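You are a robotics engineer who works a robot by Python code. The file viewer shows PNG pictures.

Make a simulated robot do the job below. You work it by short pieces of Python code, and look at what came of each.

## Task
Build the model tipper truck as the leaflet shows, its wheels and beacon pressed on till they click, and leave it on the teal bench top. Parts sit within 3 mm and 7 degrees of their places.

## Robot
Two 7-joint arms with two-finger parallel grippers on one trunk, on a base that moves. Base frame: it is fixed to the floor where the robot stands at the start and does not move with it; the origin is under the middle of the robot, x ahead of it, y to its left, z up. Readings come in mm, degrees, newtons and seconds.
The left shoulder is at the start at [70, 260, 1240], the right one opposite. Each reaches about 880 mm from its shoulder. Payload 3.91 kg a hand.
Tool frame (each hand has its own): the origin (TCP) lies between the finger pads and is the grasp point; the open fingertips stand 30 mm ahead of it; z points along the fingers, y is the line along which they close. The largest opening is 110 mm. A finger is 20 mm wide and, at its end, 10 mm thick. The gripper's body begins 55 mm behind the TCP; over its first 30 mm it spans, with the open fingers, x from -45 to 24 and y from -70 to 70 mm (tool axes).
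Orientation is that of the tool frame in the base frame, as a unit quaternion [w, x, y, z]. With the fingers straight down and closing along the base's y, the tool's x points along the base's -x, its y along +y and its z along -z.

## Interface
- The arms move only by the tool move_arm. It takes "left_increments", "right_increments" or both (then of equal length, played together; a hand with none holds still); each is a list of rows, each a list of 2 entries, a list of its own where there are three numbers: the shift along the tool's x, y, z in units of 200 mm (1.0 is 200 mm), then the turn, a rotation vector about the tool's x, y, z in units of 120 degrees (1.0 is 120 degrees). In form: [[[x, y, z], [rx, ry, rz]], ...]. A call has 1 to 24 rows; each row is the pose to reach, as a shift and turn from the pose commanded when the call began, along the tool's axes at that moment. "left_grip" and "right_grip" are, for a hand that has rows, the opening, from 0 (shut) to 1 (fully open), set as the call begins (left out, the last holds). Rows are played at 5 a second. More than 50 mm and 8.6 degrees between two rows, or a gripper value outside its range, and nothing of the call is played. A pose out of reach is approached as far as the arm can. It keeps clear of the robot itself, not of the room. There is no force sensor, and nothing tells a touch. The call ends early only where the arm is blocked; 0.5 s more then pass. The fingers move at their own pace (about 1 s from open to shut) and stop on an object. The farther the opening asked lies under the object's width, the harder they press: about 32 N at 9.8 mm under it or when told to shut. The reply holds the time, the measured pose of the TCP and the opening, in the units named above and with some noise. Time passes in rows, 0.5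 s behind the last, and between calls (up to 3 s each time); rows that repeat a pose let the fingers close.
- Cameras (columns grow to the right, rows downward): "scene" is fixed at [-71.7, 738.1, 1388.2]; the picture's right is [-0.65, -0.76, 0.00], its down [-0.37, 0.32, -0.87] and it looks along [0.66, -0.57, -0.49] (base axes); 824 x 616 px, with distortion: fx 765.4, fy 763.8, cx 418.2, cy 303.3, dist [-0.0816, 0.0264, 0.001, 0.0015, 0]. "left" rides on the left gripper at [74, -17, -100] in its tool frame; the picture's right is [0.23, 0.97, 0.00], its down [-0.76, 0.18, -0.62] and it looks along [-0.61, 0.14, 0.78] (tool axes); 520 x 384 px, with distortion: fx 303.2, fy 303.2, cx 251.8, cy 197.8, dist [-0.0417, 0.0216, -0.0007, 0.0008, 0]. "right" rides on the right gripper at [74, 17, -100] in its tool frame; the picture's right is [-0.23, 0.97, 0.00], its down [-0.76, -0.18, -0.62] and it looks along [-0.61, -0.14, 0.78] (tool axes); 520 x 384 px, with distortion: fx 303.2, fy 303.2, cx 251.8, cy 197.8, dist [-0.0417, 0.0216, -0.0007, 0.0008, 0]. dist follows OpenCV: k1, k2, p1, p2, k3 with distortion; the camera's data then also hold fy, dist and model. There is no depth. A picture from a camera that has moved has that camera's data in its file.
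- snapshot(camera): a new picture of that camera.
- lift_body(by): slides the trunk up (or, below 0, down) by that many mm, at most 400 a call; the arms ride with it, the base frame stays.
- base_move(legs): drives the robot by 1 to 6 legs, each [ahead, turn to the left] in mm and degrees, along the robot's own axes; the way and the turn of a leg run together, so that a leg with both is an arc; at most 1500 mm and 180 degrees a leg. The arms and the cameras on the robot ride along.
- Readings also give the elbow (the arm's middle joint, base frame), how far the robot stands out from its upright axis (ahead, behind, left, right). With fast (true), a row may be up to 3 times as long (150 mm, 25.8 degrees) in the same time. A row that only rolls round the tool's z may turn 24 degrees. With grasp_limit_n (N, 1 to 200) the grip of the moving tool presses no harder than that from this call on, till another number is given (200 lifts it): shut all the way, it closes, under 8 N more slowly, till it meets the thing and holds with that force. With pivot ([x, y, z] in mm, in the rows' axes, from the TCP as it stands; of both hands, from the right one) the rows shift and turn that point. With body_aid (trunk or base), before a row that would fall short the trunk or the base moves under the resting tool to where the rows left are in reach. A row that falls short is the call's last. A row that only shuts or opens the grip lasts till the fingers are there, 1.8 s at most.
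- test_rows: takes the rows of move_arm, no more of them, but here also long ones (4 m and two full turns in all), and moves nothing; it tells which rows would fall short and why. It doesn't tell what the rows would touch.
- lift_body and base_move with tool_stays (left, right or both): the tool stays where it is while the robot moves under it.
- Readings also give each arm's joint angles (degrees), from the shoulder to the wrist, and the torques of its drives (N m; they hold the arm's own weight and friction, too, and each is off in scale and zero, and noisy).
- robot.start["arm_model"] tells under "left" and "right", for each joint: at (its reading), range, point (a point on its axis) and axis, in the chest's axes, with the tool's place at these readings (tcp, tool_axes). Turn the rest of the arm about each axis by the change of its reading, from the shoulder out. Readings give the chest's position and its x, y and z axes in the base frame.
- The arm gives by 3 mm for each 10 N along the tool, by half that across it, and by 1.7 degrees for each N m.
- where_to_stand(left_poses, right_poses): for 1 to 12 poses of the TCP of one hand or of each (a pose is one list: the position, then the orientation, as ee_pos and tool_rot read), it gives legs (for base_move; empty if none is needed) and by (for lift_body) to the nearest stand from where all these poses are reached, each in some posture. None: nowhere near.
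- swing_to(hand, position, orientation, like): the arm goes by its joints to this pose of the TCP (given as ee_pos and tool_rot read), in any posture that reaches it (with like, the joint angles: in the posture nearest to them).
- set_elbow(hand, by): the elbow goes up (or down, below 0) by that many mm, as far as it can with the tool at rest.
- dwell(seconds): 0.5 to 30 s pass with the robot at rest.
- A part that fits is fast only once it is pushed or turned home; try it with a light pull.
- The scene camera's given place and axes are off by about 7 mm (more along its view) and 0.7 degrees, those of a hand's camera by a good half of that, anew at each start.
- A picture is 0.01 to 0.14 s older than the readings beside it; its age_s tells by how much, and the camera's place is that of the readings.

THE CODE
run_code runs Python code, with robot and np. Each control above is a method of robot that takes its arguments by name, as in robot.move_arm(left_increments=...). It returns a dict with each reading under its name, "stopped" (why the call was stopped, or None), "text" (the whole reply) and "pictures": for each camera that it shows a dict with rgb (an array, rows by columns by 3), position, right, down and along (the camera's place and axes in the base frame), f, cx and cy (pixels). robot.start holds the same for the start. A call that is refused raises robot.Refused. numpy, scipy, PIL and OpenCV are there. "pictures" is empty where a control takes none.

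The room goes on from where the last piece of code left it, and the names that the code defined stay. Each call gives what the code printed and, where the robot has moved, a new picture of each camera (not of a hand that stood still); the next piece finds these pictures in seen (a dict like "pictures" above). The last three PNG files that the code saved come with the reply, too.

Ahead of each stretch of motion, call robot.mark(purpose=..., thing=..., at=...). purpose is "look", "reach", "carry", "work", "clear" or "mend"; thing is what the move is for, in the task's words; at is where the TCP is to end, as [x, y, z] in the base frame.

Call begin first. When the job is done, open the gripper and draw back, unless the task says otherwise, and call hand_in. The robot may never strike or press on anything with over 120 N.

Request:
begin()

```text
The code runs in /workdir/runs/start0.
clock: 0.0
left_ee_pos: [453.4, 47.4, 1159.1]
left_tool_rot: [0.0, 0.0, 1.0, 0.0]
left_grip_width: 110.1
left_joint angles: [125.2, 7.8, -102.2, 104.5, -73.8, 32.0, -172.4]
left_joint torques: [13.5, 4.2, 4.8, -4.11, -0.02, -0.17, 0.04]
left_elbow: [381.1, 285.2, 1453.5]
right_ee_pos: [443.1, -451.4, 1128.6]
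right_tool_rot: [0.001, 0.0, 1.0, 0.0]
right_grip_width: 110.1
right_joint angles: [-27.3, 133.3, 21.9, 112.4, -62.4, 29.5, 138.6]
right_joint torques: [14.17, 12.09, 7.35, -4.59, 0.03, -0.04, -0.05]
right_elbow: [219.7, -531.4, 1465.7]
trunk travel left (down, up): [-750.0, 190.0]
robot x, y, heading: [-0.0, 0.5, -0.2]
stands out: [501.0, 284.0, 345.0, 611.0]
chest position: [0.5, -0.7, 1239.0]
chest axes: [[1.0, 0.0, -0.0002], [0.0, 1.0, 0.0002], [0.0002, -0.0002, 1.0]]
at 0 s; pictures: scene, right, left
```

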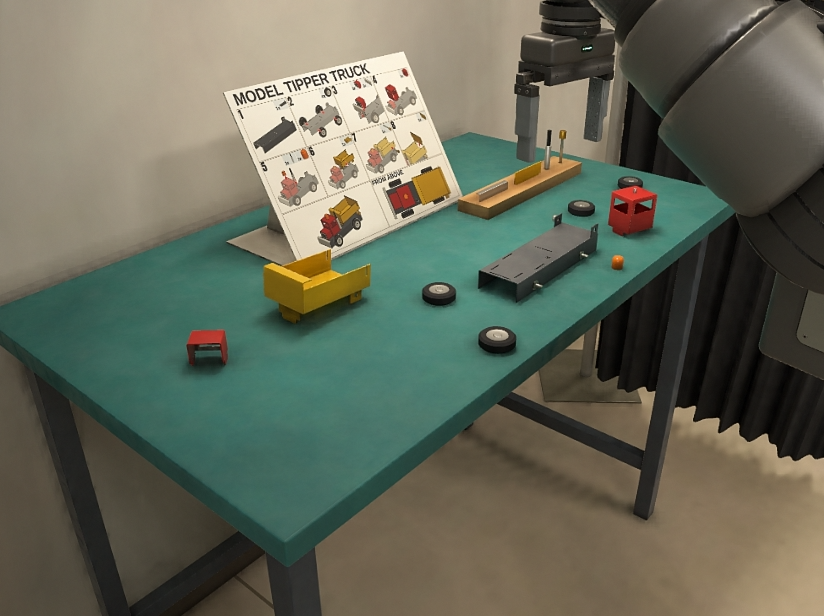

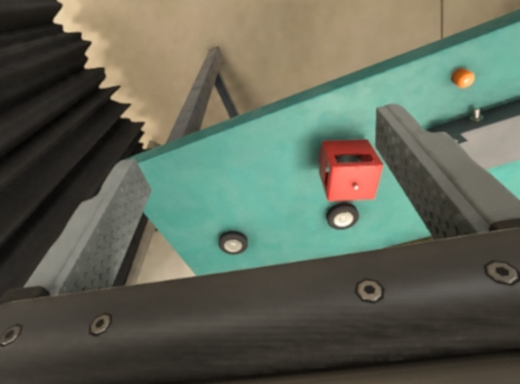

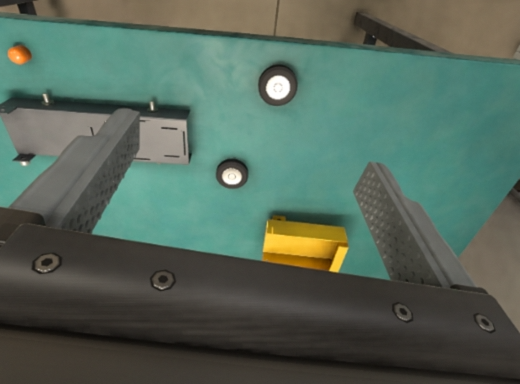

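```python
import numpy as np, cv2, json
from PIL import Image
st=robot.start
print(st.keys())
for k,v in st.items():
    if k not in('pictures','text'): print(k,v)
for c,p in st['pictures'].items():
    print(c,{k:v for k,v in p.items() if k!='rgb'})
im=st['pictures']['scene']['rgb']
Image.fromarray(im).save('scene0.png')
def crop(im,x0,y0,x1,y1,s,name):
    c=Image.fromarray(im[y0:y1,x0:x1]).resize(((x1-x0)*s,(y1-y0)*s),Image.LANCZOS); c.save(name)
crop(im,215,40,475,270,5,'leaf.png')
crop(im,440,110,680,320,5,'parts.png')
```

```text
dict_keys(['stopped', 'text', 'clock', 'left_ee_pos', 'left_tool_rot', 'left_grip_width', 'left_joint angles', 'left_joint torques', 'left_elbow', 'right_ee_pos', 'right_tool_rot', 'right_grip_width', 'right_joint angles', 'right_joint torques', 'right_elbow', 'trunk travel left (down, up)', 'robot x, y, heading', 'stands out', 'chest position', 'chest axes', 'pictures', 'arm_model'])
stopped None
clock 0.0
left_ee_pos [453.4, 47.4, 1159.1]
left_tool_rot [0.0, 0.0, 1.0, 0.0]
left_grip_width 110.1
left_joint angles [125.2, 7.8, -102.2, 104.5, -73.8, 32.0, -172.4]
left_joint torques [13.5, 4.2, 4.8, -4.11, -0.02, -0.17, 0.04]
left_elbow [381.1, 285.2, 1453.5]
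right_ee_pos [443.1, -451.4, 1128.6]
right_tool_rot [0.001, 0.0, 1.0, 0.0]
right_grip_width 110.1
right_joint angles [-27.3, 133.3, 21.9, 112.4, -62.4, 29.5, 138.6]
right_joint torques [14.17, 12.09, 7.35, -4.59, 0.03, -0.04, -0.05]
right_elbow [219.7, -531.4, 1465.7]
trunk travel left (down, up) [-750.0, 190.0]
robot x, y, heading [-0.0, 0.5, -0.2]
stands out [501.0, 284.0, 345.0, 611.0]
chest position [0.5, -0.7, 1239.0]
chest axes [[1.0, 0.0, -0.0002], [0.0, 1.0, 0.0002], [0.0002, -0.0002, 1.0]]
arm_model {'left': {'at': [125.24, 7.8, -102.24, 104.53, -73.79, 31.96, -172.41], 'range': [[-66.0, 170.0], [-23.0, 147.0], [-147.0, 147.0], [2.0, 144.0], [-84.0, 84.0], [-115.0, 115.0], [-172.0, 172.0]], 'point': [[69.8, 188.0, 0.1], [69.8, 260.4, 0.0], [161.7, 275.8, 64.9], [383.1, 281.7, 213.4], [413.9, 52.9, 174.8], [454.6, 47.5, 109.1], [454.6, 47.5, 54.1]], 'axis': [[0.0, -1.0, 0.0002], [-0.5771, 0.0001, 0.8167], [-0.8091, -0.1358, -0.5718], [0.5405, 0.2099, -0.8147], [-0.8411, 0.1115, -0.5293], [0.1315, 0.9913, 0.0], [0.0001, 0.0, 1.0]], 'slides': [False, False, False, False, False, False, False], 'tcp': [454.5, 47.4, -80.9], 'tool_axes': [[-1.0, -0.0005, 0.0001], [-0.0005, 1.0, 0.0], [-0.0001, 0.0, -1.0]]}, 'right': {'at': [-27.34, 133.31, 21.85, 112.37, -62.37, 29.53, 138.57], 'range': [[-66.0, 170.0], [-23.0, 147.0], [-147.0, 147.0], [2.0, 144.0], [-84.0, 84.0], [-115.0, 115.0], [-172.0, 172.0]], 'point': [[69.8, -187.6, 0.1], [69.8, -259.9, 0.1], [105.6, -342.5, 69.3], [218.4, -527.3, 225.0], [414.5, -426.1, 146.6], [443.1, -451.4, 79.2], [443.1, -451.4, 24.2]], 'axis': [[0.0, -1.0, 0.0002], [-0.8884, 0.0001, 0.4591], [0.315, -0.7275, 0.6095], [-0.0206, 0.6368, 0.7707], [0.6524, -0.5756, 0.493], [0.6617, 0.7498, -0.0001], [0.0, -0.0002, -1.0]], 'slides': [False, False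, False, False, False, False, False], 'tcp': [443.1, -451.4, -110.8], 'tool_axes': [[-1.0, -0.0001, 0.0], [-0.0001, 1.0, -0.0002], [0.0, -0.0002, -1.0]]}}
scene {'position': array([ -71.7,  738.1, 1388.2]), 'right': array([-0.6541, -0.7564,  0.    ]), 'down': array([-0.3677,  0.318 , -0.8739]), 'along': array([ 0.661 , -0.5716, -0.4862]), 'f': 765.4, 'cx': 418.2, 'cy': 303.3, 'fy': 763.8, 'dist': array([-0.0816,  0.0264,  0.001 ,  0.0015,  0.    ]), 'model': 'radial', 'age_s': 0.099}
right {'position': array([ 370.7, -433.5, 1230.1]), 'right': array([ 2.269e-01,  9.740e-01, -6.000e-04]), 'down': array([ 0.7615, -0.1771,  0.6235]), 'along': array([ 0.6071, -0.1419, -0.7818]), 'f': 303.2, 'cx': 251.8, 'cy': 197.8, 'fy': 303.2, 'dist': array([-0.0417,  0.0216, -0.0007,  0.0008,  0.    ]), 'model': 'radial', 'age_s': 0.051}
left {'position': array([ 382.2,   30.5, 1260.2]), 'right': array([-2.274e-01,  9.738e-01, -4.000e-04]), 'down': array([0.7619, 0.1782, 0.6226]), 'along': array([ 0.6064,  0.1413, -0.7825]), 'f': 303.2, 'cx': 251.8, 'cy': 197.8, 'fy': 303.2, 'dist': array([-0.0417,  0.0216, -0.0007,  0.0008,  0.    ]), 'model': 'radial', 'age_s': 0.033}
at 0 s; pictures: scene0.png, leaf.png, parts.png
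```

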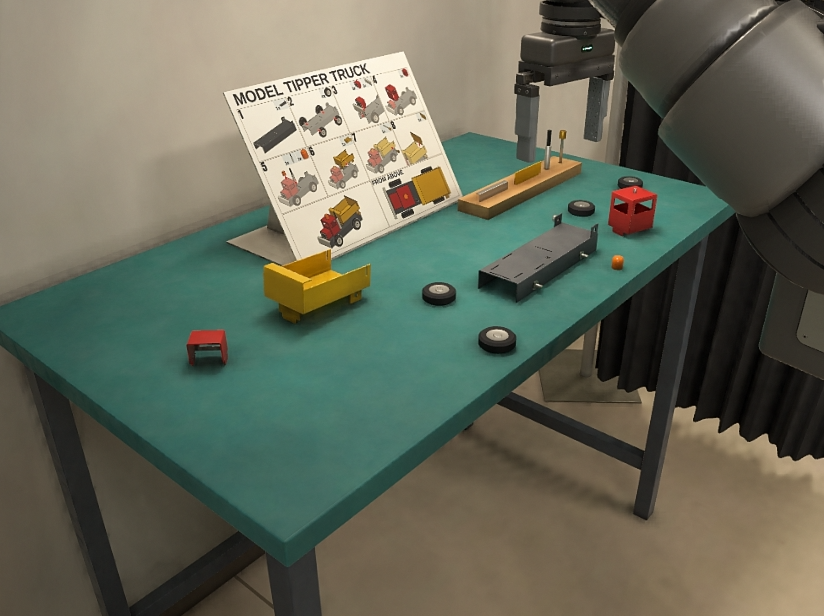

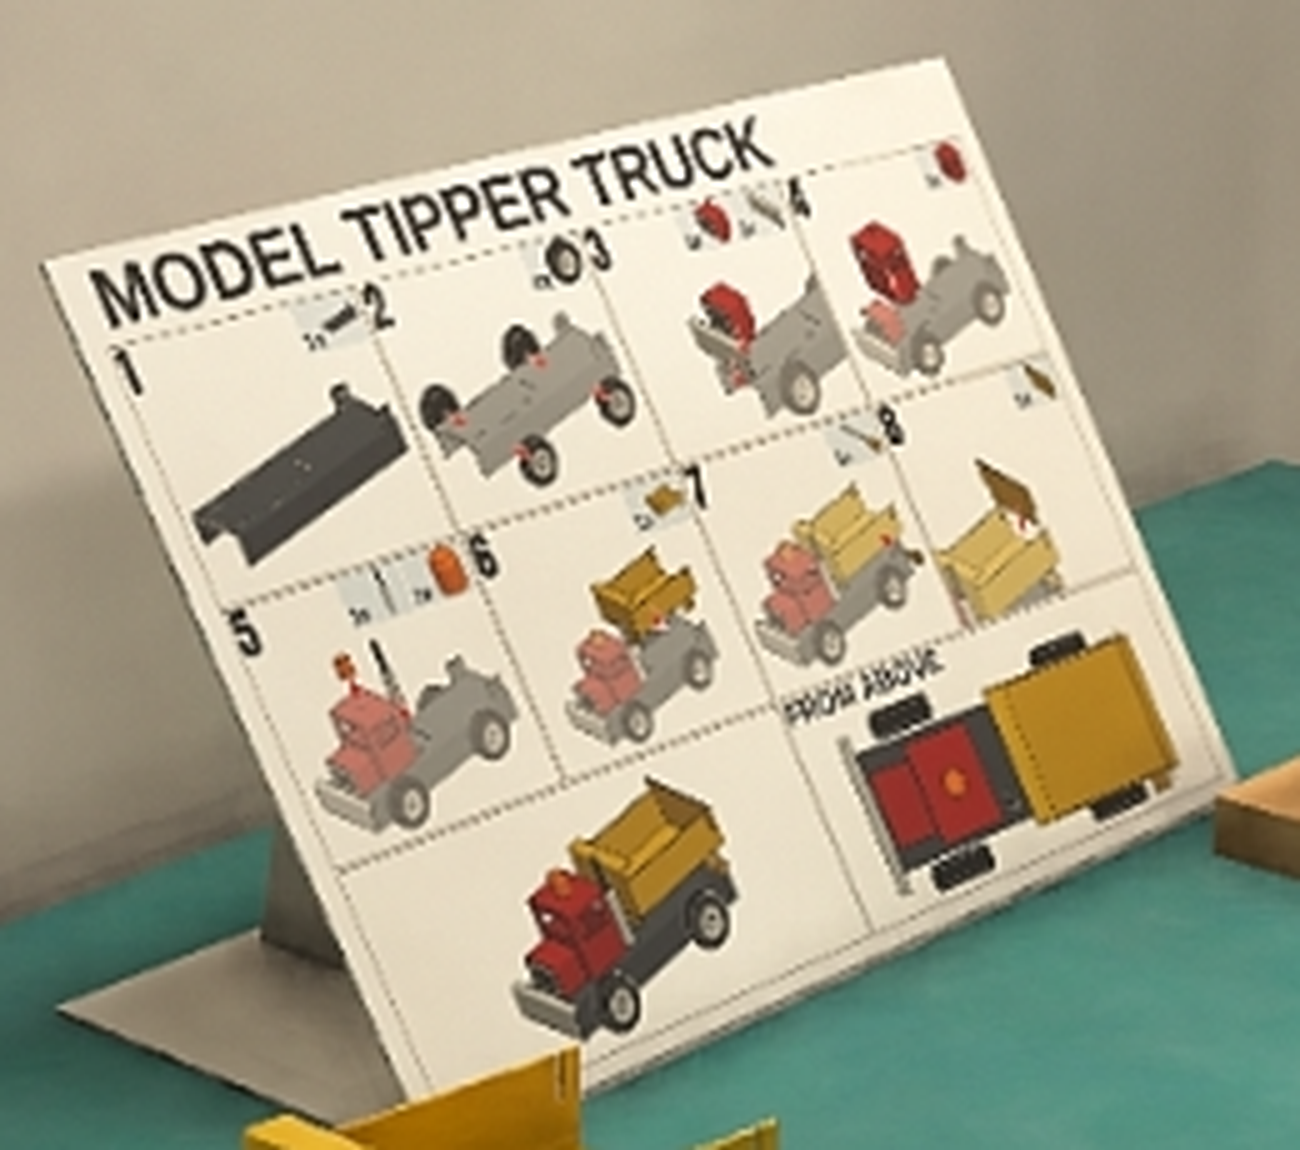

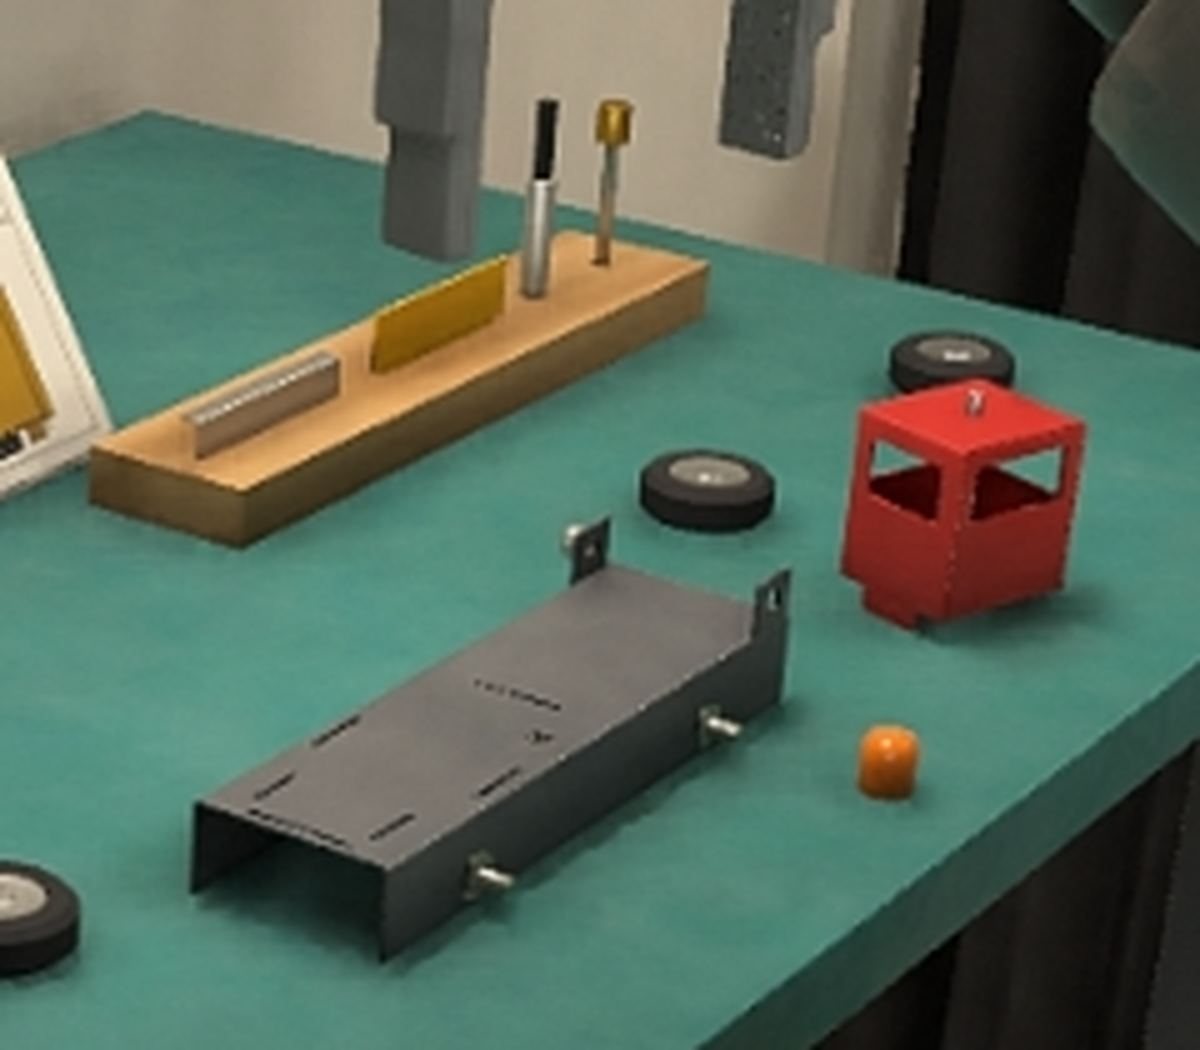

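```python
from scipy.spatial.transform import Rotation as Rot, Slerp
from scipy.optimize import least_squares
np.set_printoptions(precision=2,suppress=True,linewidth=160)
def camR(p):
    R=np.array([p['right'],p['down'],p['along']],float)
    u,s,vt=np.linalg.svd(R); return u@vt   # rows: cam axes in base
def K(p): return np.array([[p['f'],0,p['cx']],[0,p.get('fy',p['f']),p['cy']],[0,0,1.]])
def proj(p,P):
    P=np.atleast_2d(np.array(P,float))
    c=(P-np.array(p['position']))@camR(p).T
    uv,_=cv2.projectPoints(c,np.zeros(3),np.zeros(3),K(p),np.array(p['dist'],float))
    return uv.reshape(-1,2)
def ray(p,uv):
    n=cv2.undistortPointsIter(np.array(uv,float).reshape(-1,1,2),K(p),np.array(p['dist'],float),None,None,(3,50,1e-9)).reshape(-1,2)
    d=np.c_[n,np.ones(len(n))]@camR(p)
    return d/np.linalg.norm(d,axis=1)[:,None]
def onz(p,uv,z):
    d=ray(p,uv); o=np.array(p['position'],float)
    return np.squeeze(o+d*((z-o[2])/d[:,2])[:,None])
def onplane(p,uv,P0,n):
    d=ray(p,uv); o=np.array(p['position'],float); n=np.array(n,float)
    return np.squeeze(o+d*(((np.array(P0)-o)@n)/(d@n))[:,None])
def tri(obs):
    A=np.zeros((3,3));b=np.zeros(3);L=[]
    for p,uv in obs:
        d=ray(p,uv)[0];o=np.array(p['position'],float);M=np.eye(3)-np.outer(d,d);A+=M;b+=M@o;L.append((M,o))
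    X=np.linalg.solve(A,b)
    return X,[round(float(np.linalg.norm(M@(X-o))),2) for M,o in L]
def zoom(p,x0,y0,x1,y1,s,name,grid=10,pts=None,gain=1.0,gamma=1.0):
    im=p['rgb'] if isinstance(p,dict) else p
    H,W=im.shape[:2]; x0=max(0,int(x0));y0=max(0,int(y0));x1=min(W,int(x1));y1=min(H,int(y1))
    c=np.clip(im[y0:y1,x0:x1].astype(np.float32)*gain,0,255); c=255*(c/255)**gamma
    c=cv2.resize(c,None,fx=s,fy=s,interpolation=cv2.INTER_CUBIC); c=np.ascontiguousarray(np.clip(c,0,255).astype(np.uint8))
    f=lambda u,v:(int(round((u-x0+.5)*s-.5)),int(round((v-y0+.5)*s-.5)))
    if grid:
        for u in range((x0//grid+1)*grid,x1,grid):
            X=f(u,0)[0]; cv2.line(c,(X,0),(X,8),(255,255,0),1); cv2.putText(c,str(u),(X-12,20),0,0.4,(255,255,0),1)
        for v in range((y0//grid+1)*grid,y1,grid):
            Y=f(0,v)[1]; cv2.line(c,(0,Y),(8,Y),(255,255,0),1); cv2.putText(c,str(v),(10,Y+4),0,0.4,(255,255,0),1)
    if pts is not None:
        for u,v in pts: cv2.drawMarker(c,f(u,v),(255,0,255),cv2.MARKER_CROSS,9,1)
    if name: Image.fromarray(c).save(name)
    return c
S0,L0,R0=[st['pictures'][k] for k in('scene','left','right')]
def avg(cam,n=8):
    ps=[robot.snapshot(camera=cam)['pictures'][cam] for i in range(n)]
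    p=dict(ps[-1]); p['rgb']=np.mean([q['rgb'].astype(np.float32) for q in ps],0)
    for k in('position','right','down','along'): p[k]=np.mean([q[k] for q in ps],0)
    return p
print('wheelA',tri([(S0,(497,335.5)),(L0,(277.5,87.5))]))
print('wheelB',tri([(S0,(439,290)),(L0,(232,176))]))
print('beacon',tri([(S0,(617.5,261)),(L0,(19.5,55)),(R0,(463,78))]))
print('wheelC',tri([(S0,(581.5,204.5)),(R0,(343,217))]))
print('wheelD',tri([(S0,(630.5,180.5)),(R0,(233,243))]))
print('cabpeg',tri([(S0,(635,189)),(R0,(355.5,186.5))]))
r=robot.snapshot(camera='scene'); print(r['text'])
zoom(S0,170,230,400,380,5,'a.png',20)
zoom(L0,0,20,380,290,3,'b.png',20)
zoom(R0,200,40,520,290,4,'c.png',20)
```

```text
wheelA (array([507.82,  95.42, 860.02]), [3.66, 3.66])
wheelB (array([660.67,  62.8 , 855.78]), [1.38, 1.38])
beacon (array([ 537.02, -216.78,  865.05]), [9.76, 9.85, 3.49])
wheelC (array([ 735.  , -362.67,  858.31]), [1.22, 1.22])
wheelD (array([ 762.79, -559.51,  851.16]), [2.3, 2.3])
cabpeg (array([ 622.26, -357.26,  923.09]), [0.98, 0.98])
taken
at 0 s; pictures: a.png, b.png, c.png
```

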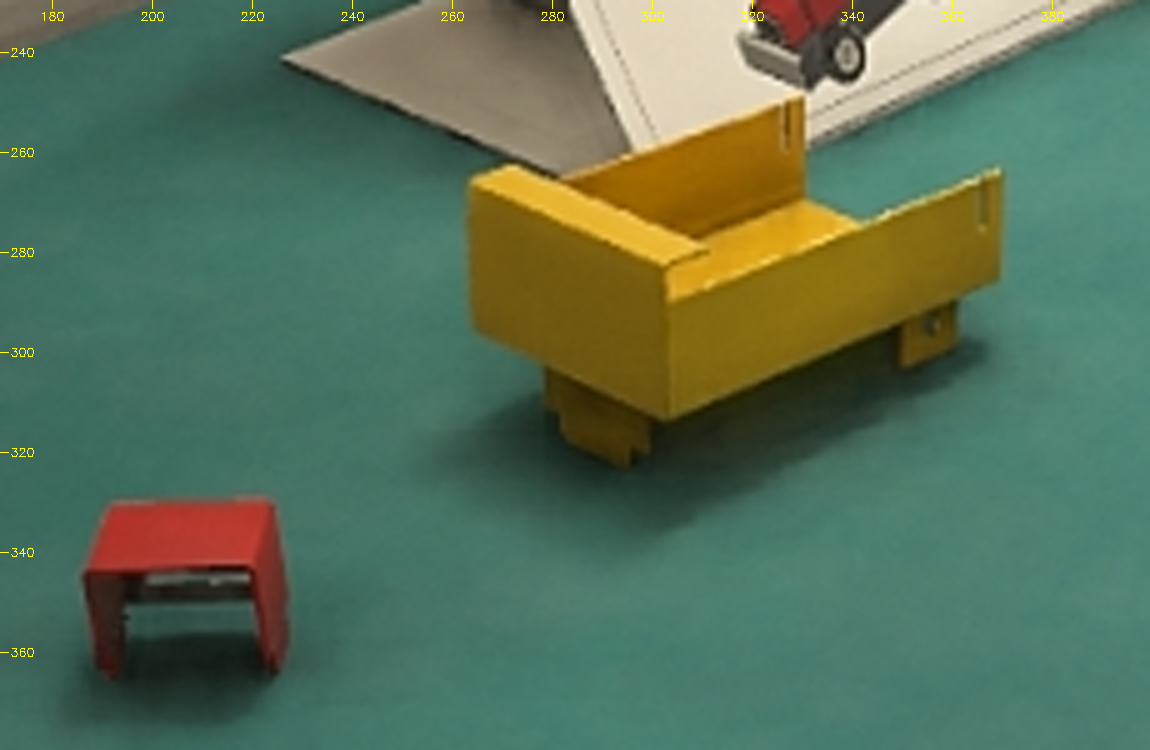

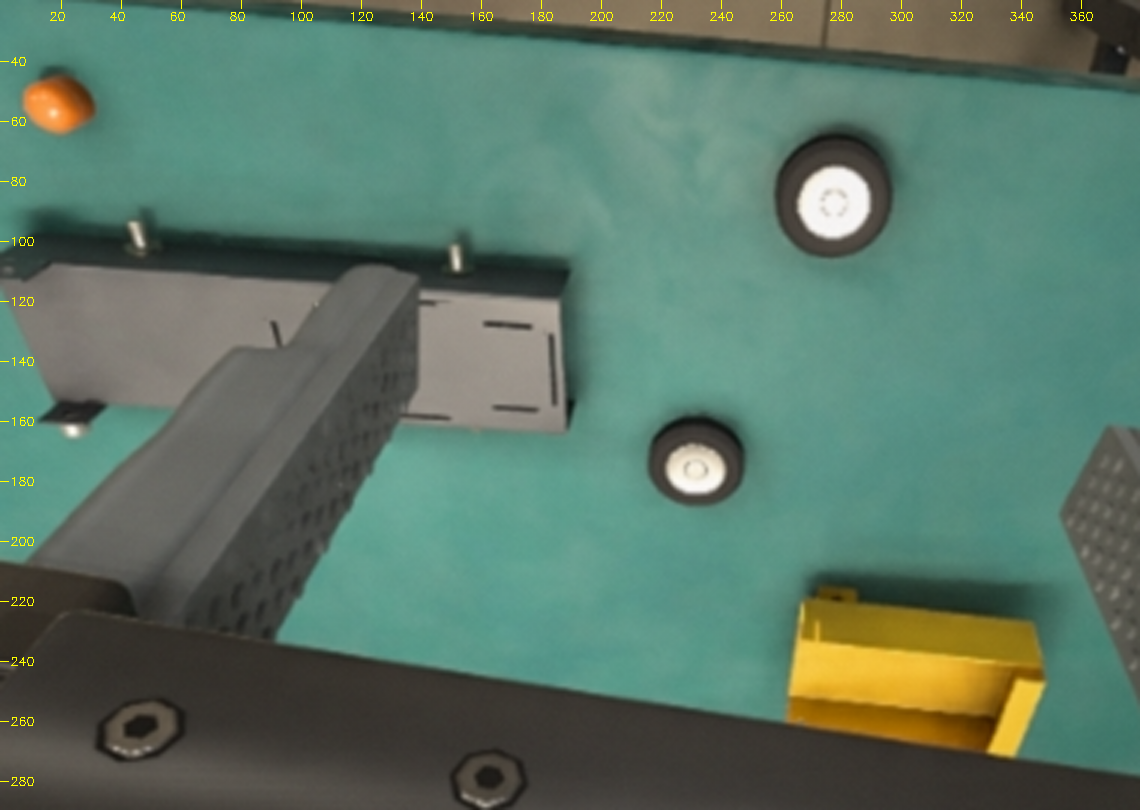

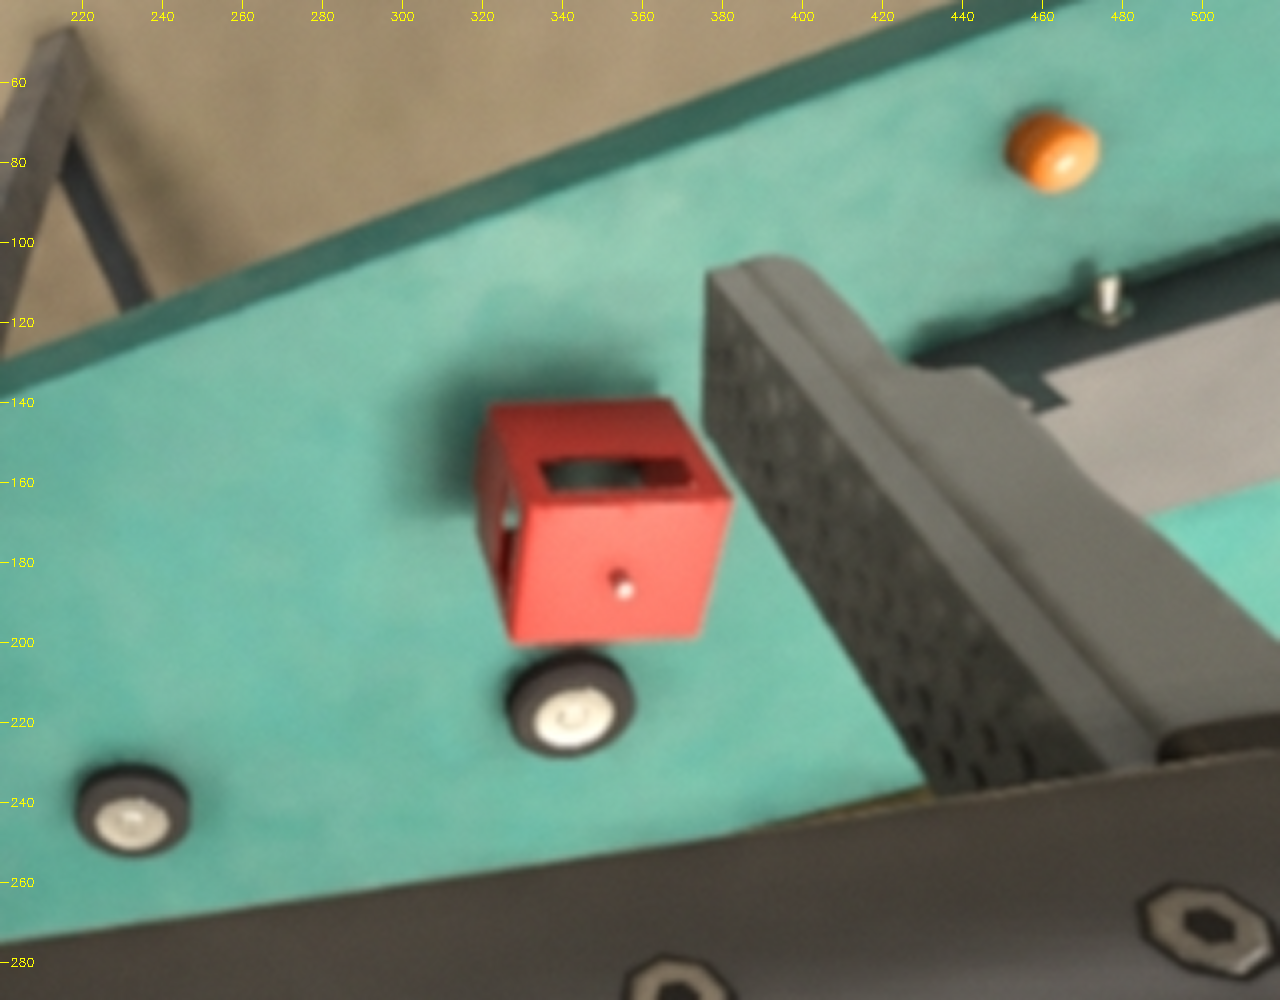

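```python
r=robot.snapshot(camera='scene'); print(r.keys())
SA=avg('scene',16); LA=avg('left',8); RA=avg('right',8)
print(SA['position'],LA['position'],RA['position'])
src=np.float32([[223,92.5],[403.5,51.5],[464.5,197],[301.5,271]])
W,H=1600,1150
M=cv2.getPerspectiveTransform(src,np.float32([[0,0],[W,0],[W,H],[0,H]]))
w=cv2.warpPerspective(SA['rgb'],M,(W,H),flags=cv2.INTER_LANCZOS4)
Image.fromarray(np.clip(w,0,255).astype(np.uint8)).save('a.png')
zoom(SA,450,120,660,310,6,'b.png',20)
zt=842
for n,uv in dict(corner_nl=(287,543),corner_fl=(0,306),corner_fr=(469,132),leaf_br=(464.5,197),block_l=(458,210),block_nl=(488,219),block_nr=(581,173),bonnet=(207,361),tipper=(295,323),ch1=(478,288),ch2=(516.5,302),ch3=(596,250)).items():
    print(n,onz(SA,uv,zt))
```

```text
dict_keys(['stopped', 'text', 'taken', 'pictures'])
[ -71.7  738.1 1388.2] [ 382.2   30.5 1260.2] [ 370.7 -433.5 1230.1]
corner_nl [399.19 494.95 842.  ]
corner_fl [1074.84  574.56  842.  ]
corner_fr [1250.94 -571.95  842.  ]
leaf_br [ 936.89 -254.16  842.  ]
block_l [ 896.08 -197.9   842.  ]
block_nl [ 828.4  -209.53  842.  ]
block_nr [ 877.62 -542.09  842.  ]
bonnet [733.83 404.91 842.  ]
tipper [741.15 264.31 842.  ]
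ch1 [647.71  -4.42 842.  ]
ch2 [579.2  -16.26 842.  ]
ch3 [ 615.13 -252.15  842.  ]
at 0 s; pictures: a.png, b.png
```

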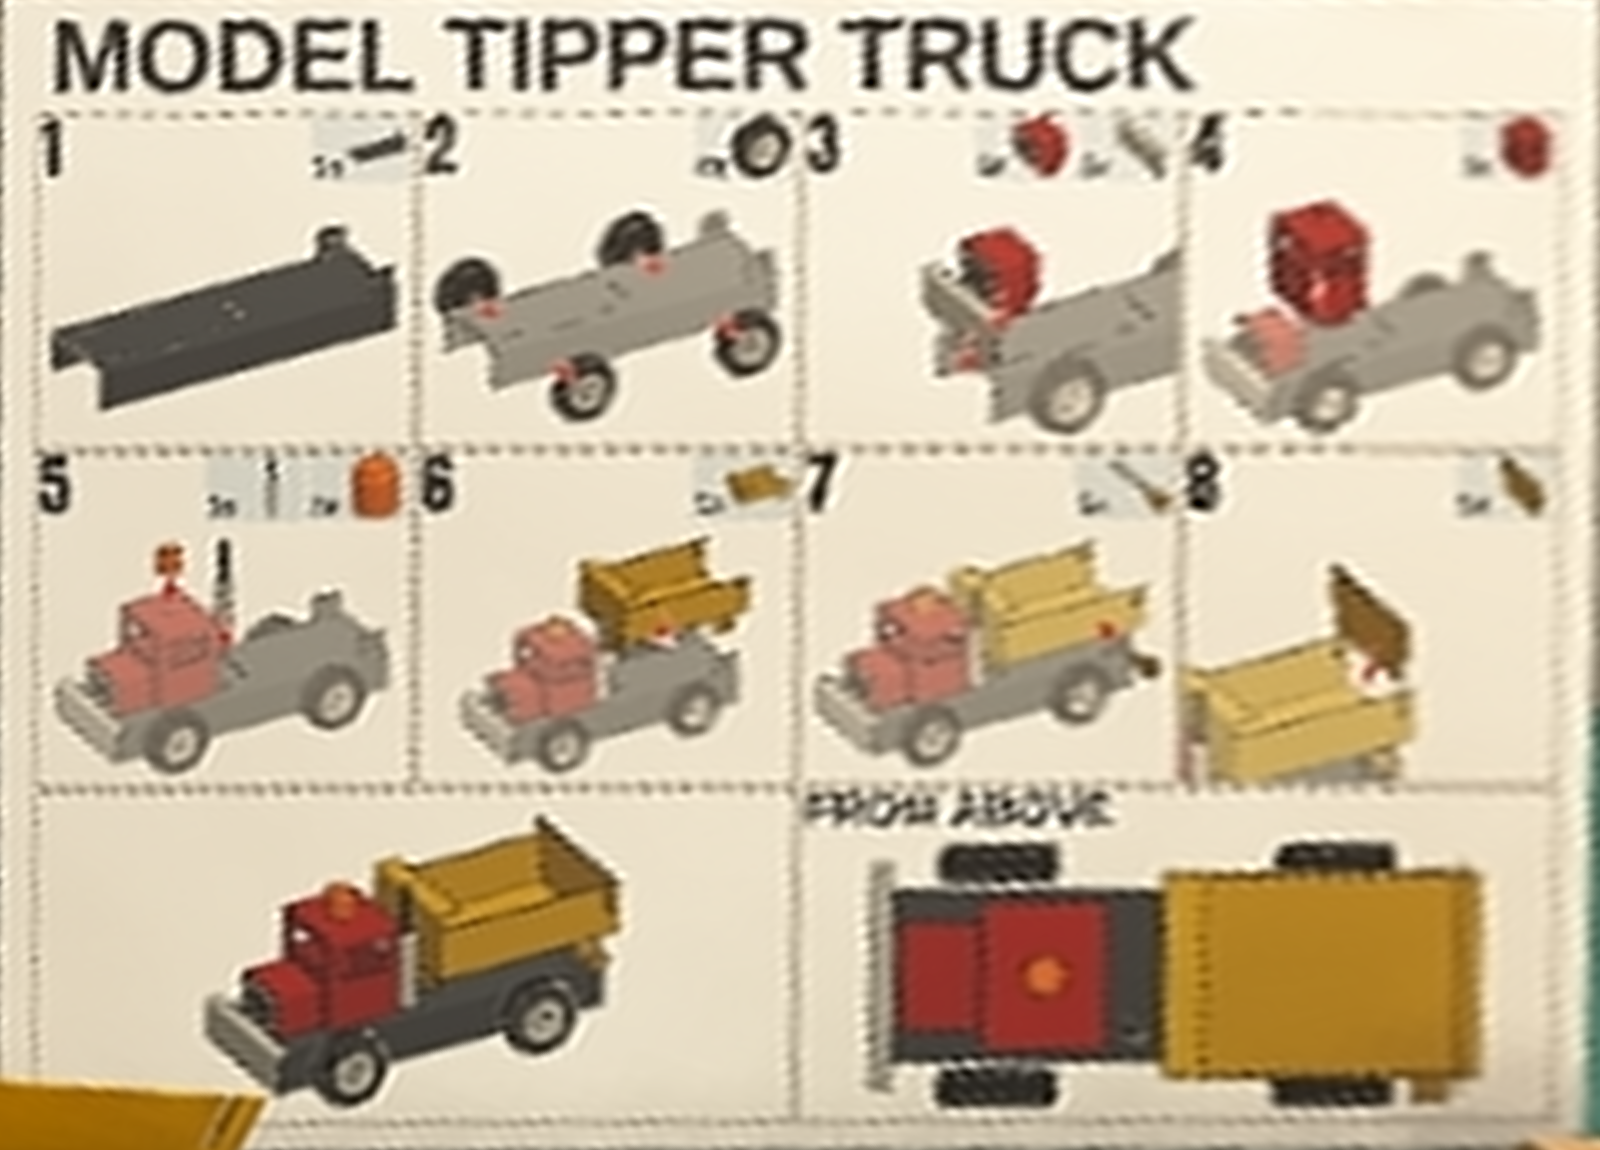

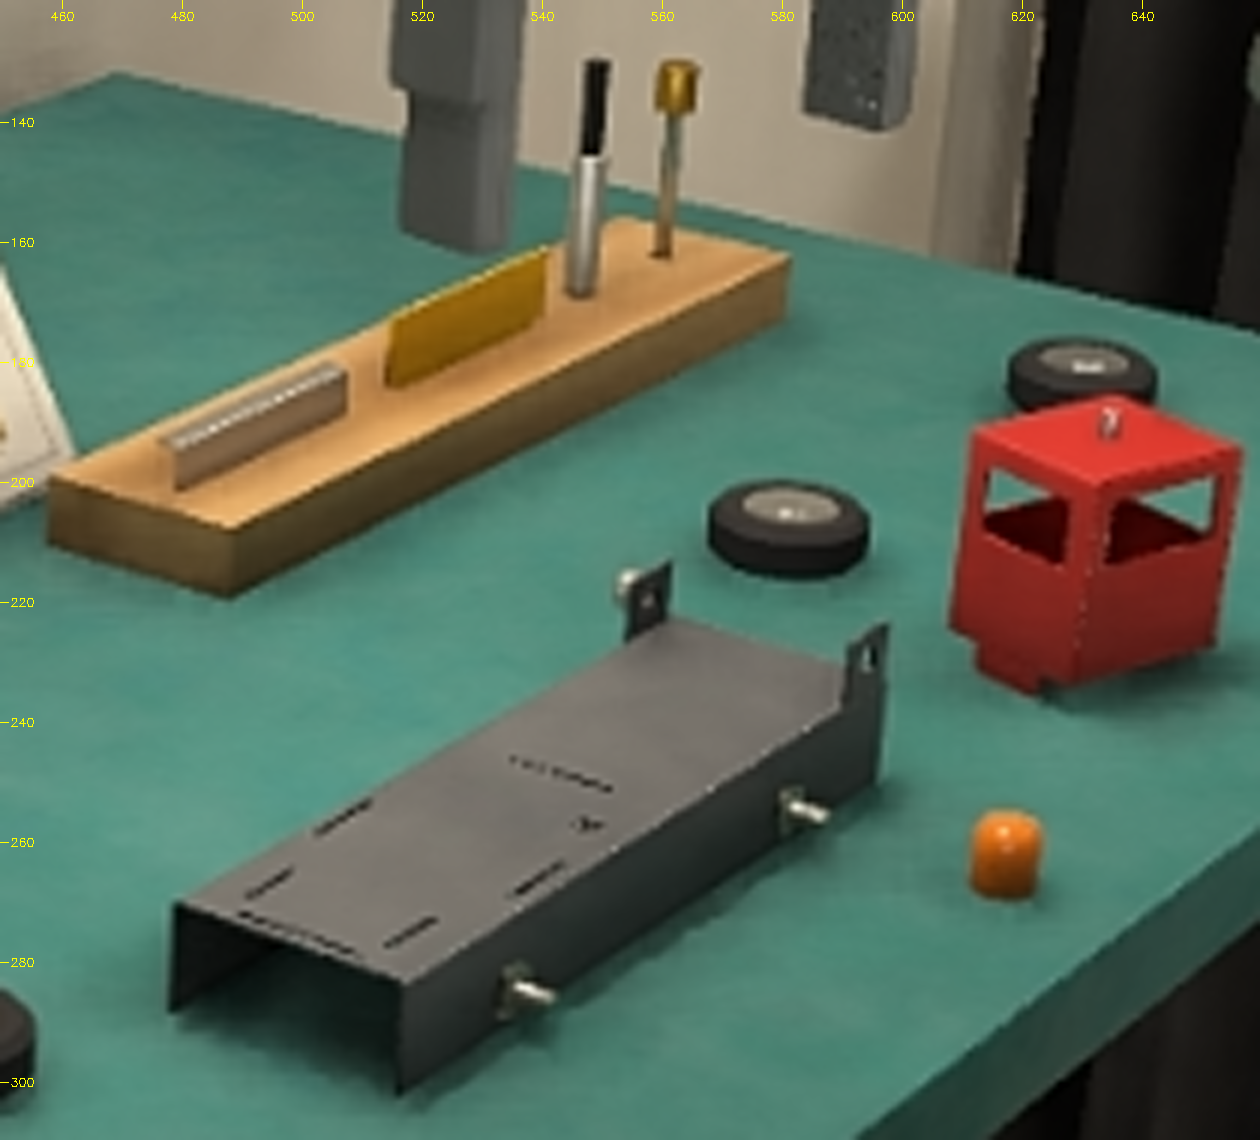

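```python
zt=842
print('edge L',onz(LA,[(100,27.5),(250,41),(380,51)],zt))
print('edge R',onz(RA,[(133,161),(220,131),(400,67),(490,35),(200,273)],zt))
print('stand plate',onz(SA,[(545,401),(641,402),(540,370)],0))
print('leg foot',tri([(SA,(645,517)),(RA,(215,47))]))
for z in(100,150,200,250,300):
    print(z,'curtain S',onz(SA,[(600,378),(700,420),(820,460)],z).round(0).tolist(),'R',onz(RA,[(57,0),(100,75),(143,140)],z).round(0).tolist())
# chassis
for n,o in dict(fl=[(SA,(516.7,283.6)),(LA,(186.5,119))],fr=[(SA,(478.7,270.3)),(LA,(188.5,163))],flb=[(SA,(516.3,302)),(LA,(189,109.5))],
   stubF=[(SA,(541.5,285.7)),(LA,(151.5,100.5))],stubR=[(SA,(587.3,255.5)),(LA,(44.5,93.5)),(RA,(476.5,109))]).items():
    print(n,tri(o))
for n,uv in dict(bump1=(479,201.5),bump2=(507.5,188),tg1=(514,184),tg2=(540.5,173),exh=(546.5,168.5),pin=(560,162)).items(): print(n,onz(SA,uv,zt+25))
import inspect
print([m for m in dir(robot) if not m.startswith('_')])
```

```text
edge L [[ 487.79 -137.43  842.  ]
 [ 461.63   46.47  842.  ]
 [ 434.41  211.42  842.  ]]
edge R [[ 562.81 -661.86  842.  ]
 [ 545.94 -520.14  842.  ]
 [ 513.11 -279.93  842.  ]
 [ 499.49 -180.05  842.  ]
 [ 840.29 -652.34  842.  ]]
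stand plate [[ 1100.71  -785.2      0.  ]
 [  903.97 -1002.07     0.  ]
 [ 1222.66  -901.19     0.  ]]
leg foot (array([ 608.86, -626.18,  -21.07]), [13.45, 13.45])
100 curtain S [[984.0, -885.0, 100.0], [677.0, -930.0, 100.0], [377.0, -1015.0, 100.0]] R [[325.0, -1060.0, 100.0], [566.0, -1048.0, 100.0], [846.0, -1010.0, 100.0]]
150 curtain S [[943.0, -822.0, 150.0], [648.0, -865.0, 150.0], [360.0, -947.0, 150.0]] R [[327.0, -1033.0, 150.0], [557.0, -1021.0, 150.0], [825.0, -985.0, 150.0]]
200 curtain S [[902.0, -759.0, 200.0], [619.0, -800.0, 200.0], [342.0, -879.0, 200.0]] R [[329.0, -1005.0, 200.0], [549.0, -994.0, 200.0], [804.0, -959.0, 200.0]]
250 curtain S [[861.0, -696.0, 250.0], [590.0, -735.0, 250.0], [325.0, -811.0, 250.0]] R [[331.0, -977.0, 250.0], [540.0, -966.0, 250.0], [783.0, -934.0, 250.0]]
300 curtain S [[820.0, -633.0, 300.0], [561.0, -671.0, 300.0], [307.0, -743.0, 300.0]] R [[333.0, -949.0, 300.0], [531.0, -939.0, 300.0], [762.0, -908.0, 300.0]]
fl (array([574.25, -14.96, 872.67]), [4.84, 4.84])
fr (array([644.84,  -5.98, 870.39]), [3.8, 3.8])
flb (array([573.78, -16.59, 841.8 ]), [4.92, 4.92])
stubF (array([567.95, -66.38, 854.  ]), [6.15, 6.15])
stubR (array([ 580.05, -194.33,  866.4 ]), [9.56, 10.36, 3.49])
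bump1 [ 856.71 -213.14  867.  ]
bump2 [ 871.31 -305.13  867.  ]
tg1 [ 878.38 -331.13  867.  ]
tg2 [ 887.53 -419.93  867.  ]
exh [ 897.98 -450.65  867.  ]
pin [ 907.1  -504.74  867.  ]
['Refused', 'start']
at 0 s; pictures: none, as the robot has not moved
```

```python
def q2R(q): return Rot.from_quat([q[1],q[2],q[3],q[0]]).as_matrix()
def R2q(R):
    x,y,z,w=Rot.from_matrix(R).as_quat(); return [float(w),float(x),float(y),float(z)]
def Rz(a): return Rot.from_euler('z',a,degrees=True).as_matrix()
def Rx(a): return Rot.from_euler('x',a,degrees=True).as_matrix()
def Ry(a): return Rot.from_euler('y',a,degrees=True).as_matrix()
RD=np.diag([-1.,1,-1])
def down(yaw,tilt=0,roll=0):  # yaw 0: camera on the robot's side; tilt>0: fingers lean away from the camera side
    return Rz(yaw)@RD@Ry(-tilt)@Rx(roll)
print(down(0,30))
AM=st['arm_model']
def fk(h,q,full=False):
    m=AM[h]; R=np.eye(3); t=np.zeros(3); pts=[];axs=[]
    for i in range(7):
        a=np.array(m['axis'][i]);a/=np.linalg.norm(a);p=np.array(m['point'][i])
        pts.append(R@p+t);axs.append(R@a)
        Ri=Rot.from_rotvec(a*np.radians(q[i]-m['at'][i])).as_matrix()
        t=t+R@(p-Ri@p);R=R@Ri
    P=R@np.array(m['tcp'])+t; RR=R@np.array(m['tool_axes']).T
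    return (P,RR,np.array(pts),np.array(axs)) if full else (P,RR)
for h in('left','right'):
    P,RR,pts,_=fk(h,st[h+'_joint angles'],True); print(P,np.linalg.norm(np.diff(pts,axis=0),axis=1))
def pose(P,R): return [float(x) for x in P]+R2q(R)
Lp=[pose((745,400,880),down(0)),pose((750,200,900),down(8)),pose((630,-130,870),down(98))]
Rp=[pose((907,-505,920),down(8)),pose((865,-260,900),down(98)),pose((763,-560,872),down(0)),pose((508,95,872),down(45)),pose((537,-217,872),down(8)),pose((622,-357,900),down(8))]
r=robot.where_to_stand(left_poses=Lp,right_poses=Rp); print(r)
```

```text
[[-0.87  0.    0.5 ]
 [ 0.    1.    0.  ]
 [-0.5   0.   -0.87]]
[454.37  47.21 -80.94] [ 72.4  113.56 266.66 234.07  77.47  55.  ]
[ 443.18 -451.26 -110.46] [ 72.3  113.55 266.68 234.19  77.46  55.  ]
{'stopped': None, 'text': 'legs: [[450.0, 0.0], [0.0, -15.0]]\nby: 100.0', 'legs': [[450.0, 0.0], [0.0, -15.0]], 'by': 100.0, 'pictures': {}}
at 0 s; pictures: scene
```

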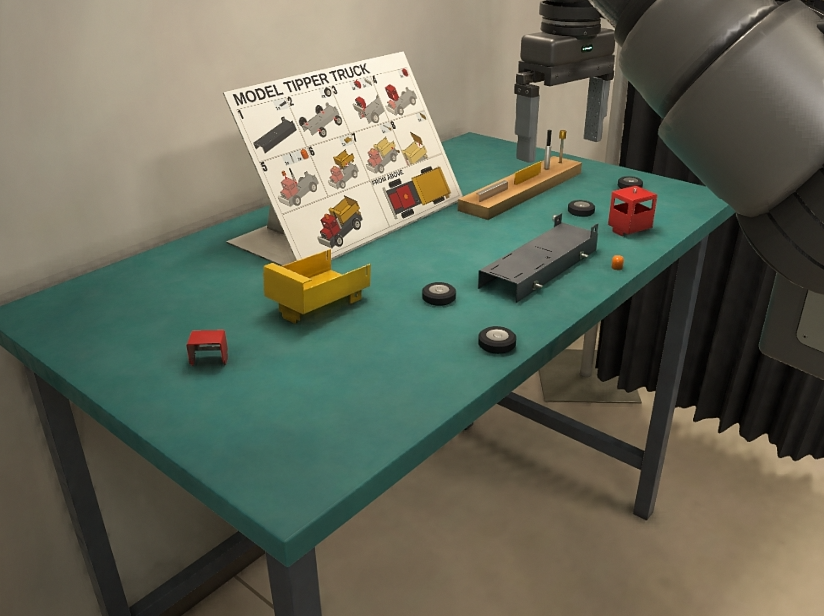

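```python
def ik(h,P,R,q0,iters=60,wq=0.0):
    # P,R in chest frame; damped LS with limit avoidance
    lim=np.array(AM[h]['range']); q=np.clip(np.array(q0,float),lim[:,0]+.5,lim[:,1]-.5); mid=lim.mean(1); half=(lim[:,1]-lim[:,0])/2
    for it in range(iters):
        p,r,pts,ax=fk(h,q,True)
        e=np.r_[(P-p)/300,Rot.from_matrix(R@r.T).as_rotvec()]
        J=np.r_[np.cross(ax,p-pts).T/300,ax.T]
        u=(q-mid)/half
        w=1/(1+ (u**2/(1.02-u**2))*0.5)
        Jw=J*w
        Jp=(w[:,None])*(Jw.T@np.linalg.inv(Jw@Jw.T+1e-4*np.eye(6)))
        n=np.linalg.norm(e); 
        dq=Jp@(e*min(1,0.4/max(n,1e-9)))
        if it<iters-8: dq+=(np.eye(7)-np.linalg.pinv(J)@J)@(-0.15*u**5)
        q=np.clip(q+np.degrees(dq),lim[:,0],lim[:,1])
    p,r=fk(h,q); err=np.linalg.norm(P-p)+3*np.degrees(np.linalg.norm(Rot.from_matrix(R@r.T).as_rotvec()))
    return q,err,float(np.min(np.minimum(q-lim[:,0],lim[:,1]-q)[:6]))
def tochest(P,R,stand):
    x,y,hd,z=stand; C=Rz(hd); return C.T@(np.array(P,float)-[x,y,z]),C.T@R
import time
t0=time.time()
tasks=[('left',(745,400,880),down(0)),('left',(750,200,900),down(8)),('left',(630,-130,870),down(98)),('left',(630,-130,870),down(-82)),
('right',(907,-505,920),down(8)),('right',(865,-260,900),down(98)),('right',(763,-560,872),down(0)),('right',(508,95,872),down(45)),('right',(661,63,872),down(45)),('right',(537,-217,872),down(8)),('right',(622,-357,900),down(8))]
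for stand in[(200,-60,0,1239),(200,-60,0,1100),(200,-60,8,1100),(260,-60,0,1239),(260,-60,0,1140),(260,-60,0,1040)]:
    out=[]
    for h,P,R in tasks:
        q,e,m=ik(h,*tochest(P,R,stand),st[h+'_joint angles'],40); out.append('%.0f/%.0f'%(e,m))
    print(stand,out)
print(time.time()-t0)
```

```text
(200, -60, 0, 1239) ['328/0', '93/0', '0/10', '336/0', '192/0', '279/0', '67/0', '520/0', '514/0', '181/0', '14/0']
(200, -60, 0, 1100) ['293/0', '75/0', '0/11', '263/0', '192/0', '213/0', '0/8', '597/0', '437/0', '99/0', '0/5']
(200, -60, 8, 1100) ['316/0', '87/0', '0/2', '300/0', '45/0', '94/0', '0/19', '379/0', '359/0', '117/0', '0/7']
(260, -60, 0, 1239) ['271/0', '54/0', '0/9', '283/0', '119/0', '218/0', '0/0', '520/0', '507/0', '205/0', '8/0']
(260, -60, 0, 1140) ['231/0', '38/0', '0/9', '246/0', '52/0', '154/0', '0/11', '489/0', '441/0', '152/0', '0/3']
(260, -60, 0, 1040) ['220/0', '38/0', '0/12', '208/0', '73/0', '135/0', '0/13', '552/0', '435/0', '507/0', '0/3']
1.956787109375
at 0 s; pictures: none, as the robot has not moved
```

```python
def rodv(a,ang):  # a (3,), ang (N,)
    Kx=np.array([[0,-a[2],a[1]],[a[2],0,-a[0]],[-a[1],a[0],0]])
    return np.eye(3)+np.sin(ang)[:,None,None]*Kx+(1-np.cos(ang))[:,None,None]*(Kx@Kx)
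AMn={h:dict(ax=np.array(AM[h]['axis'])/np.linalg.norm(AM[h]['axis'],axis=1)[:,None],pt=np.array(AM[h]['point']),at=np.array(AM[h]['at']),lim=np.array(AM[h]['range']),tcp=np.array(AM[h]['tcp']),R=np.array(AM[h]['tool_axes']).T) for h in AM}
def fkv(h,Q):
    m=AMn[h];N=len(Q);R=np.tile(np.eye(3),(N,1,1));t=np.zeros((N,3));pts=np.zeros((N,7,3));axs=np.zeros((N,7,3))
    for i in range(7):
        a=m['ax'][i];p=m['pt'][i];pts[:,i]=R@p+t;axs[:,i]=R@a
        Ri=rodv(a,np.radians(Q[:,i]-m['at'][i]));t=t+np.einsum('nij,nj->ni',R,p-Ri@p);R=R@Ri
    return R@m['tcp']+t,R@m['R'],pts,axs
def ikv(h,P,R,Q0,iters=60,free7=True,null=0.15):
    lim=AMn[h]['lim'].copy(); Q=np.array(Q0,float); mid=lim.mean(1); half=(lim[:,1]-lim[:,0])/2
    for it in range(iters):
        p,r,pts,ax=fkv(h,Q)
        e=np.c_[(P-p)/300,Rot.from_matrix(R@r.transpose(0,2,1)).as_rotvec()]
        J=np.concatenate([np.cross(ax,p[:,None]-pts)/300,ax],2).transpose(0,2,1)
        u=(Q-mid)/half
        if free7:u[:,6]=0
        w=1/(1+(u**2/(1.05-u**2))*0.3); Jw=J*w[:,None,:]
        Jp=w[:,:,None]*(Jw.transpose(0,2,1)@np.linalg.inv(Jw@Jw.transpose(0,2,1)+1e-4*np.eye(6)))
        n=np.linalg.norm(e,axis=1); dq=np.einsum('nij,nj->ni',Jp,e*np.minimum(1,0.4/np.maximum(n,1e-9))[:,None])
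        if it<iters-8 and null:
            J0=J.transpose(0,2,1)@np.linalg.inv(J@J.transpose(0,2,1)+1e-6*np.eye(6))
            dq+=np.einsum('nij,nj->ni',np.eye(7)-J0@J,-null*u**5)
        Q=Q+np.degrees(dq)
        if free7: Q[:,6]=(Q[:,6]+180)%360-180; Q[:,:6]=np.clip(Q[:,:6],lim[:6,0],lim[:6,1])
        else: Q=np.clip(Q,lim[:,0],lim[:,1])
    p,r,pts,_=fkv(h,Q); err=np.linalg.norm(P-p,axis=1)+3*np.degrees(Rot.from_matrix(R@r.transpose(0,2,1)).magnitude())
    mg=np.minimum(Q-lim[:,0],lim[:,1]-Q)[:,:6].min(1)
    return Q,err,mg,pts
rng=np.random.default_rng(0)
def best(h,Ps,Rs,ns=10):
    Ps=np.array(Ps,float);Rs=np.array(Rs);N=len(Ps);lim=AMn[h]['lim']
    Q0=rng.uniform(lim[:,0]*.8,lim[:,1]*.8,(N*ns,7))
    Q,e,m,pts=ikv(h,np.repeat(Ps,ns,0),np.repeat(Rs,ns,0),Q0,70)
    sc=np.where(e<1,m,-e).reshape(N,ns);i=sc.argmax(1)
    return Q.reshape(N,ns,7)[np.arange(N),i],sc.max(1),pts.reshape(N,ns,7,3)[np.arange(N),i]
xs=np.arange(750,200,-75);ys=np.arange(225,-601,-75)
for dz in(-450,-370,-290,-200,-100):
    G=[(x,y,dz) for x in xs for y in ys]
    Q,sc,_=best('right',G,[down(0)]*len(G))
    print('dz',dz,'ys',ys); 
    for x,row in zip(xs,sc.reshape(len(xs),-1)): print(x,' '.join('%4.0f'%v if v>=0 else '   .' for v in row))
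```

```text
dz -450 ys [ 225  150   75    0  -75 -150 -225 -300 -375 -450 -525 -600]
750    .    .    .    .    .    .    .    .    .    .    .    .
675    .    .    .    .   11   20   25   25   25   21    .    .
600    .    .    .    8   15   17   16   18   17   17   22   26
525    .    .    4   15   17    4   18   18   19   18   18   20
450    .    .    9   16   17   17   18   18   18   20   20   21
375    .    2    9    .   16   16   16   17   18   18   22   20
300    .    4    6    .   15   15   14   14   17   22   28   31
225    .    2    0    7   12    0    4    4    8   16   25   37
dz -370 ys [ 225  150   75    0  -75 -150 -225 -300 -375 -450 -525 -600]
750    .    .    .    .    .    .    .    .    .    .    .    .
675    .    .    .    5   13   18   13   14   19   25   21    .
600    .    .    .   11   15   16   16   15   15   16    7   24
525    .    .    2   16   17   17    .   16   15   14   19   16
450    .    .    9   17   18   17   16   15   14   17   20   19
375    .    .    8   17   18   17   15   14   12   19   22   22
300    .    .    4   13   13    5    1    1    6   11   23   25
225    .    .    .    3    3    .    .    .    .    4   15   28
dz -290 ys [ 225  150   75    0  -75 -150 -225 -300 -375 -450 -525 -600]
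750    .    .    .    .    .    .   18   17    .    .    .    .
675    .    .    .    5    4   13   12   12   12    9   19    .
600    .    .    .   13   15   15   15   13   12   17    9   14
525    .    .    8   17   17   17   15   14   12   17    9   19
450    .    .   10   19   19    .   15   13   11   16   22   23
375    .    .    .   19   18   11    .    8   12   19   28   32
300    .    .    4   13    5    .    .    .    .    6   17   30
225    .    .    .    3    .    .    .    .    .    .    8   22
dz -200 ys [ 225  150   75    0  -75 -150 -225 -300 -375 -450 -525 -600]
750    .    .    .    .    .   15   13   10   14    .    .    .
675    .    .    .    1    7   12   11    .    8    6   12    .
600    .    .    .   13   15   15    0   11    9   17   16    1
525    .    .    8    .   18   16   14   12    9   17   21   20
450    .    .   11   20   19   18   15   11    7   16   19   23
375    .    .   10   21   15    .    4    5    9   16   25   28
300    .    .    7   13    .    .    .    .    .    3   14   27
225    .    .    1    4    .    .    .    .    .    .    5   19
dz -100 ys [ 225  150   75    0  -75 -150 -225 -300 -375 -450 -525 -600]
750    .    .    .    .    .    .    9    8    .    .    .    .
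675    .    .    .    .    .    2    3    5    2    .    7    .
600    .    .    .   10   15   13   11    9    6   16    0    4
525    .    .    7   18   17   15   13   10    8   17   20   20
450    .    .   12    .   19   17   13    9    9   14   23   23
375    .    2   13   22    .    .    7    7   11   16   23   25
300    .    1   12   16    5    .    .    .    .    5   17   17
225    .    .    9    6    .    .    .    .    .    .    7   21
at 0 s; pictures: none, as the robot has not moved
```

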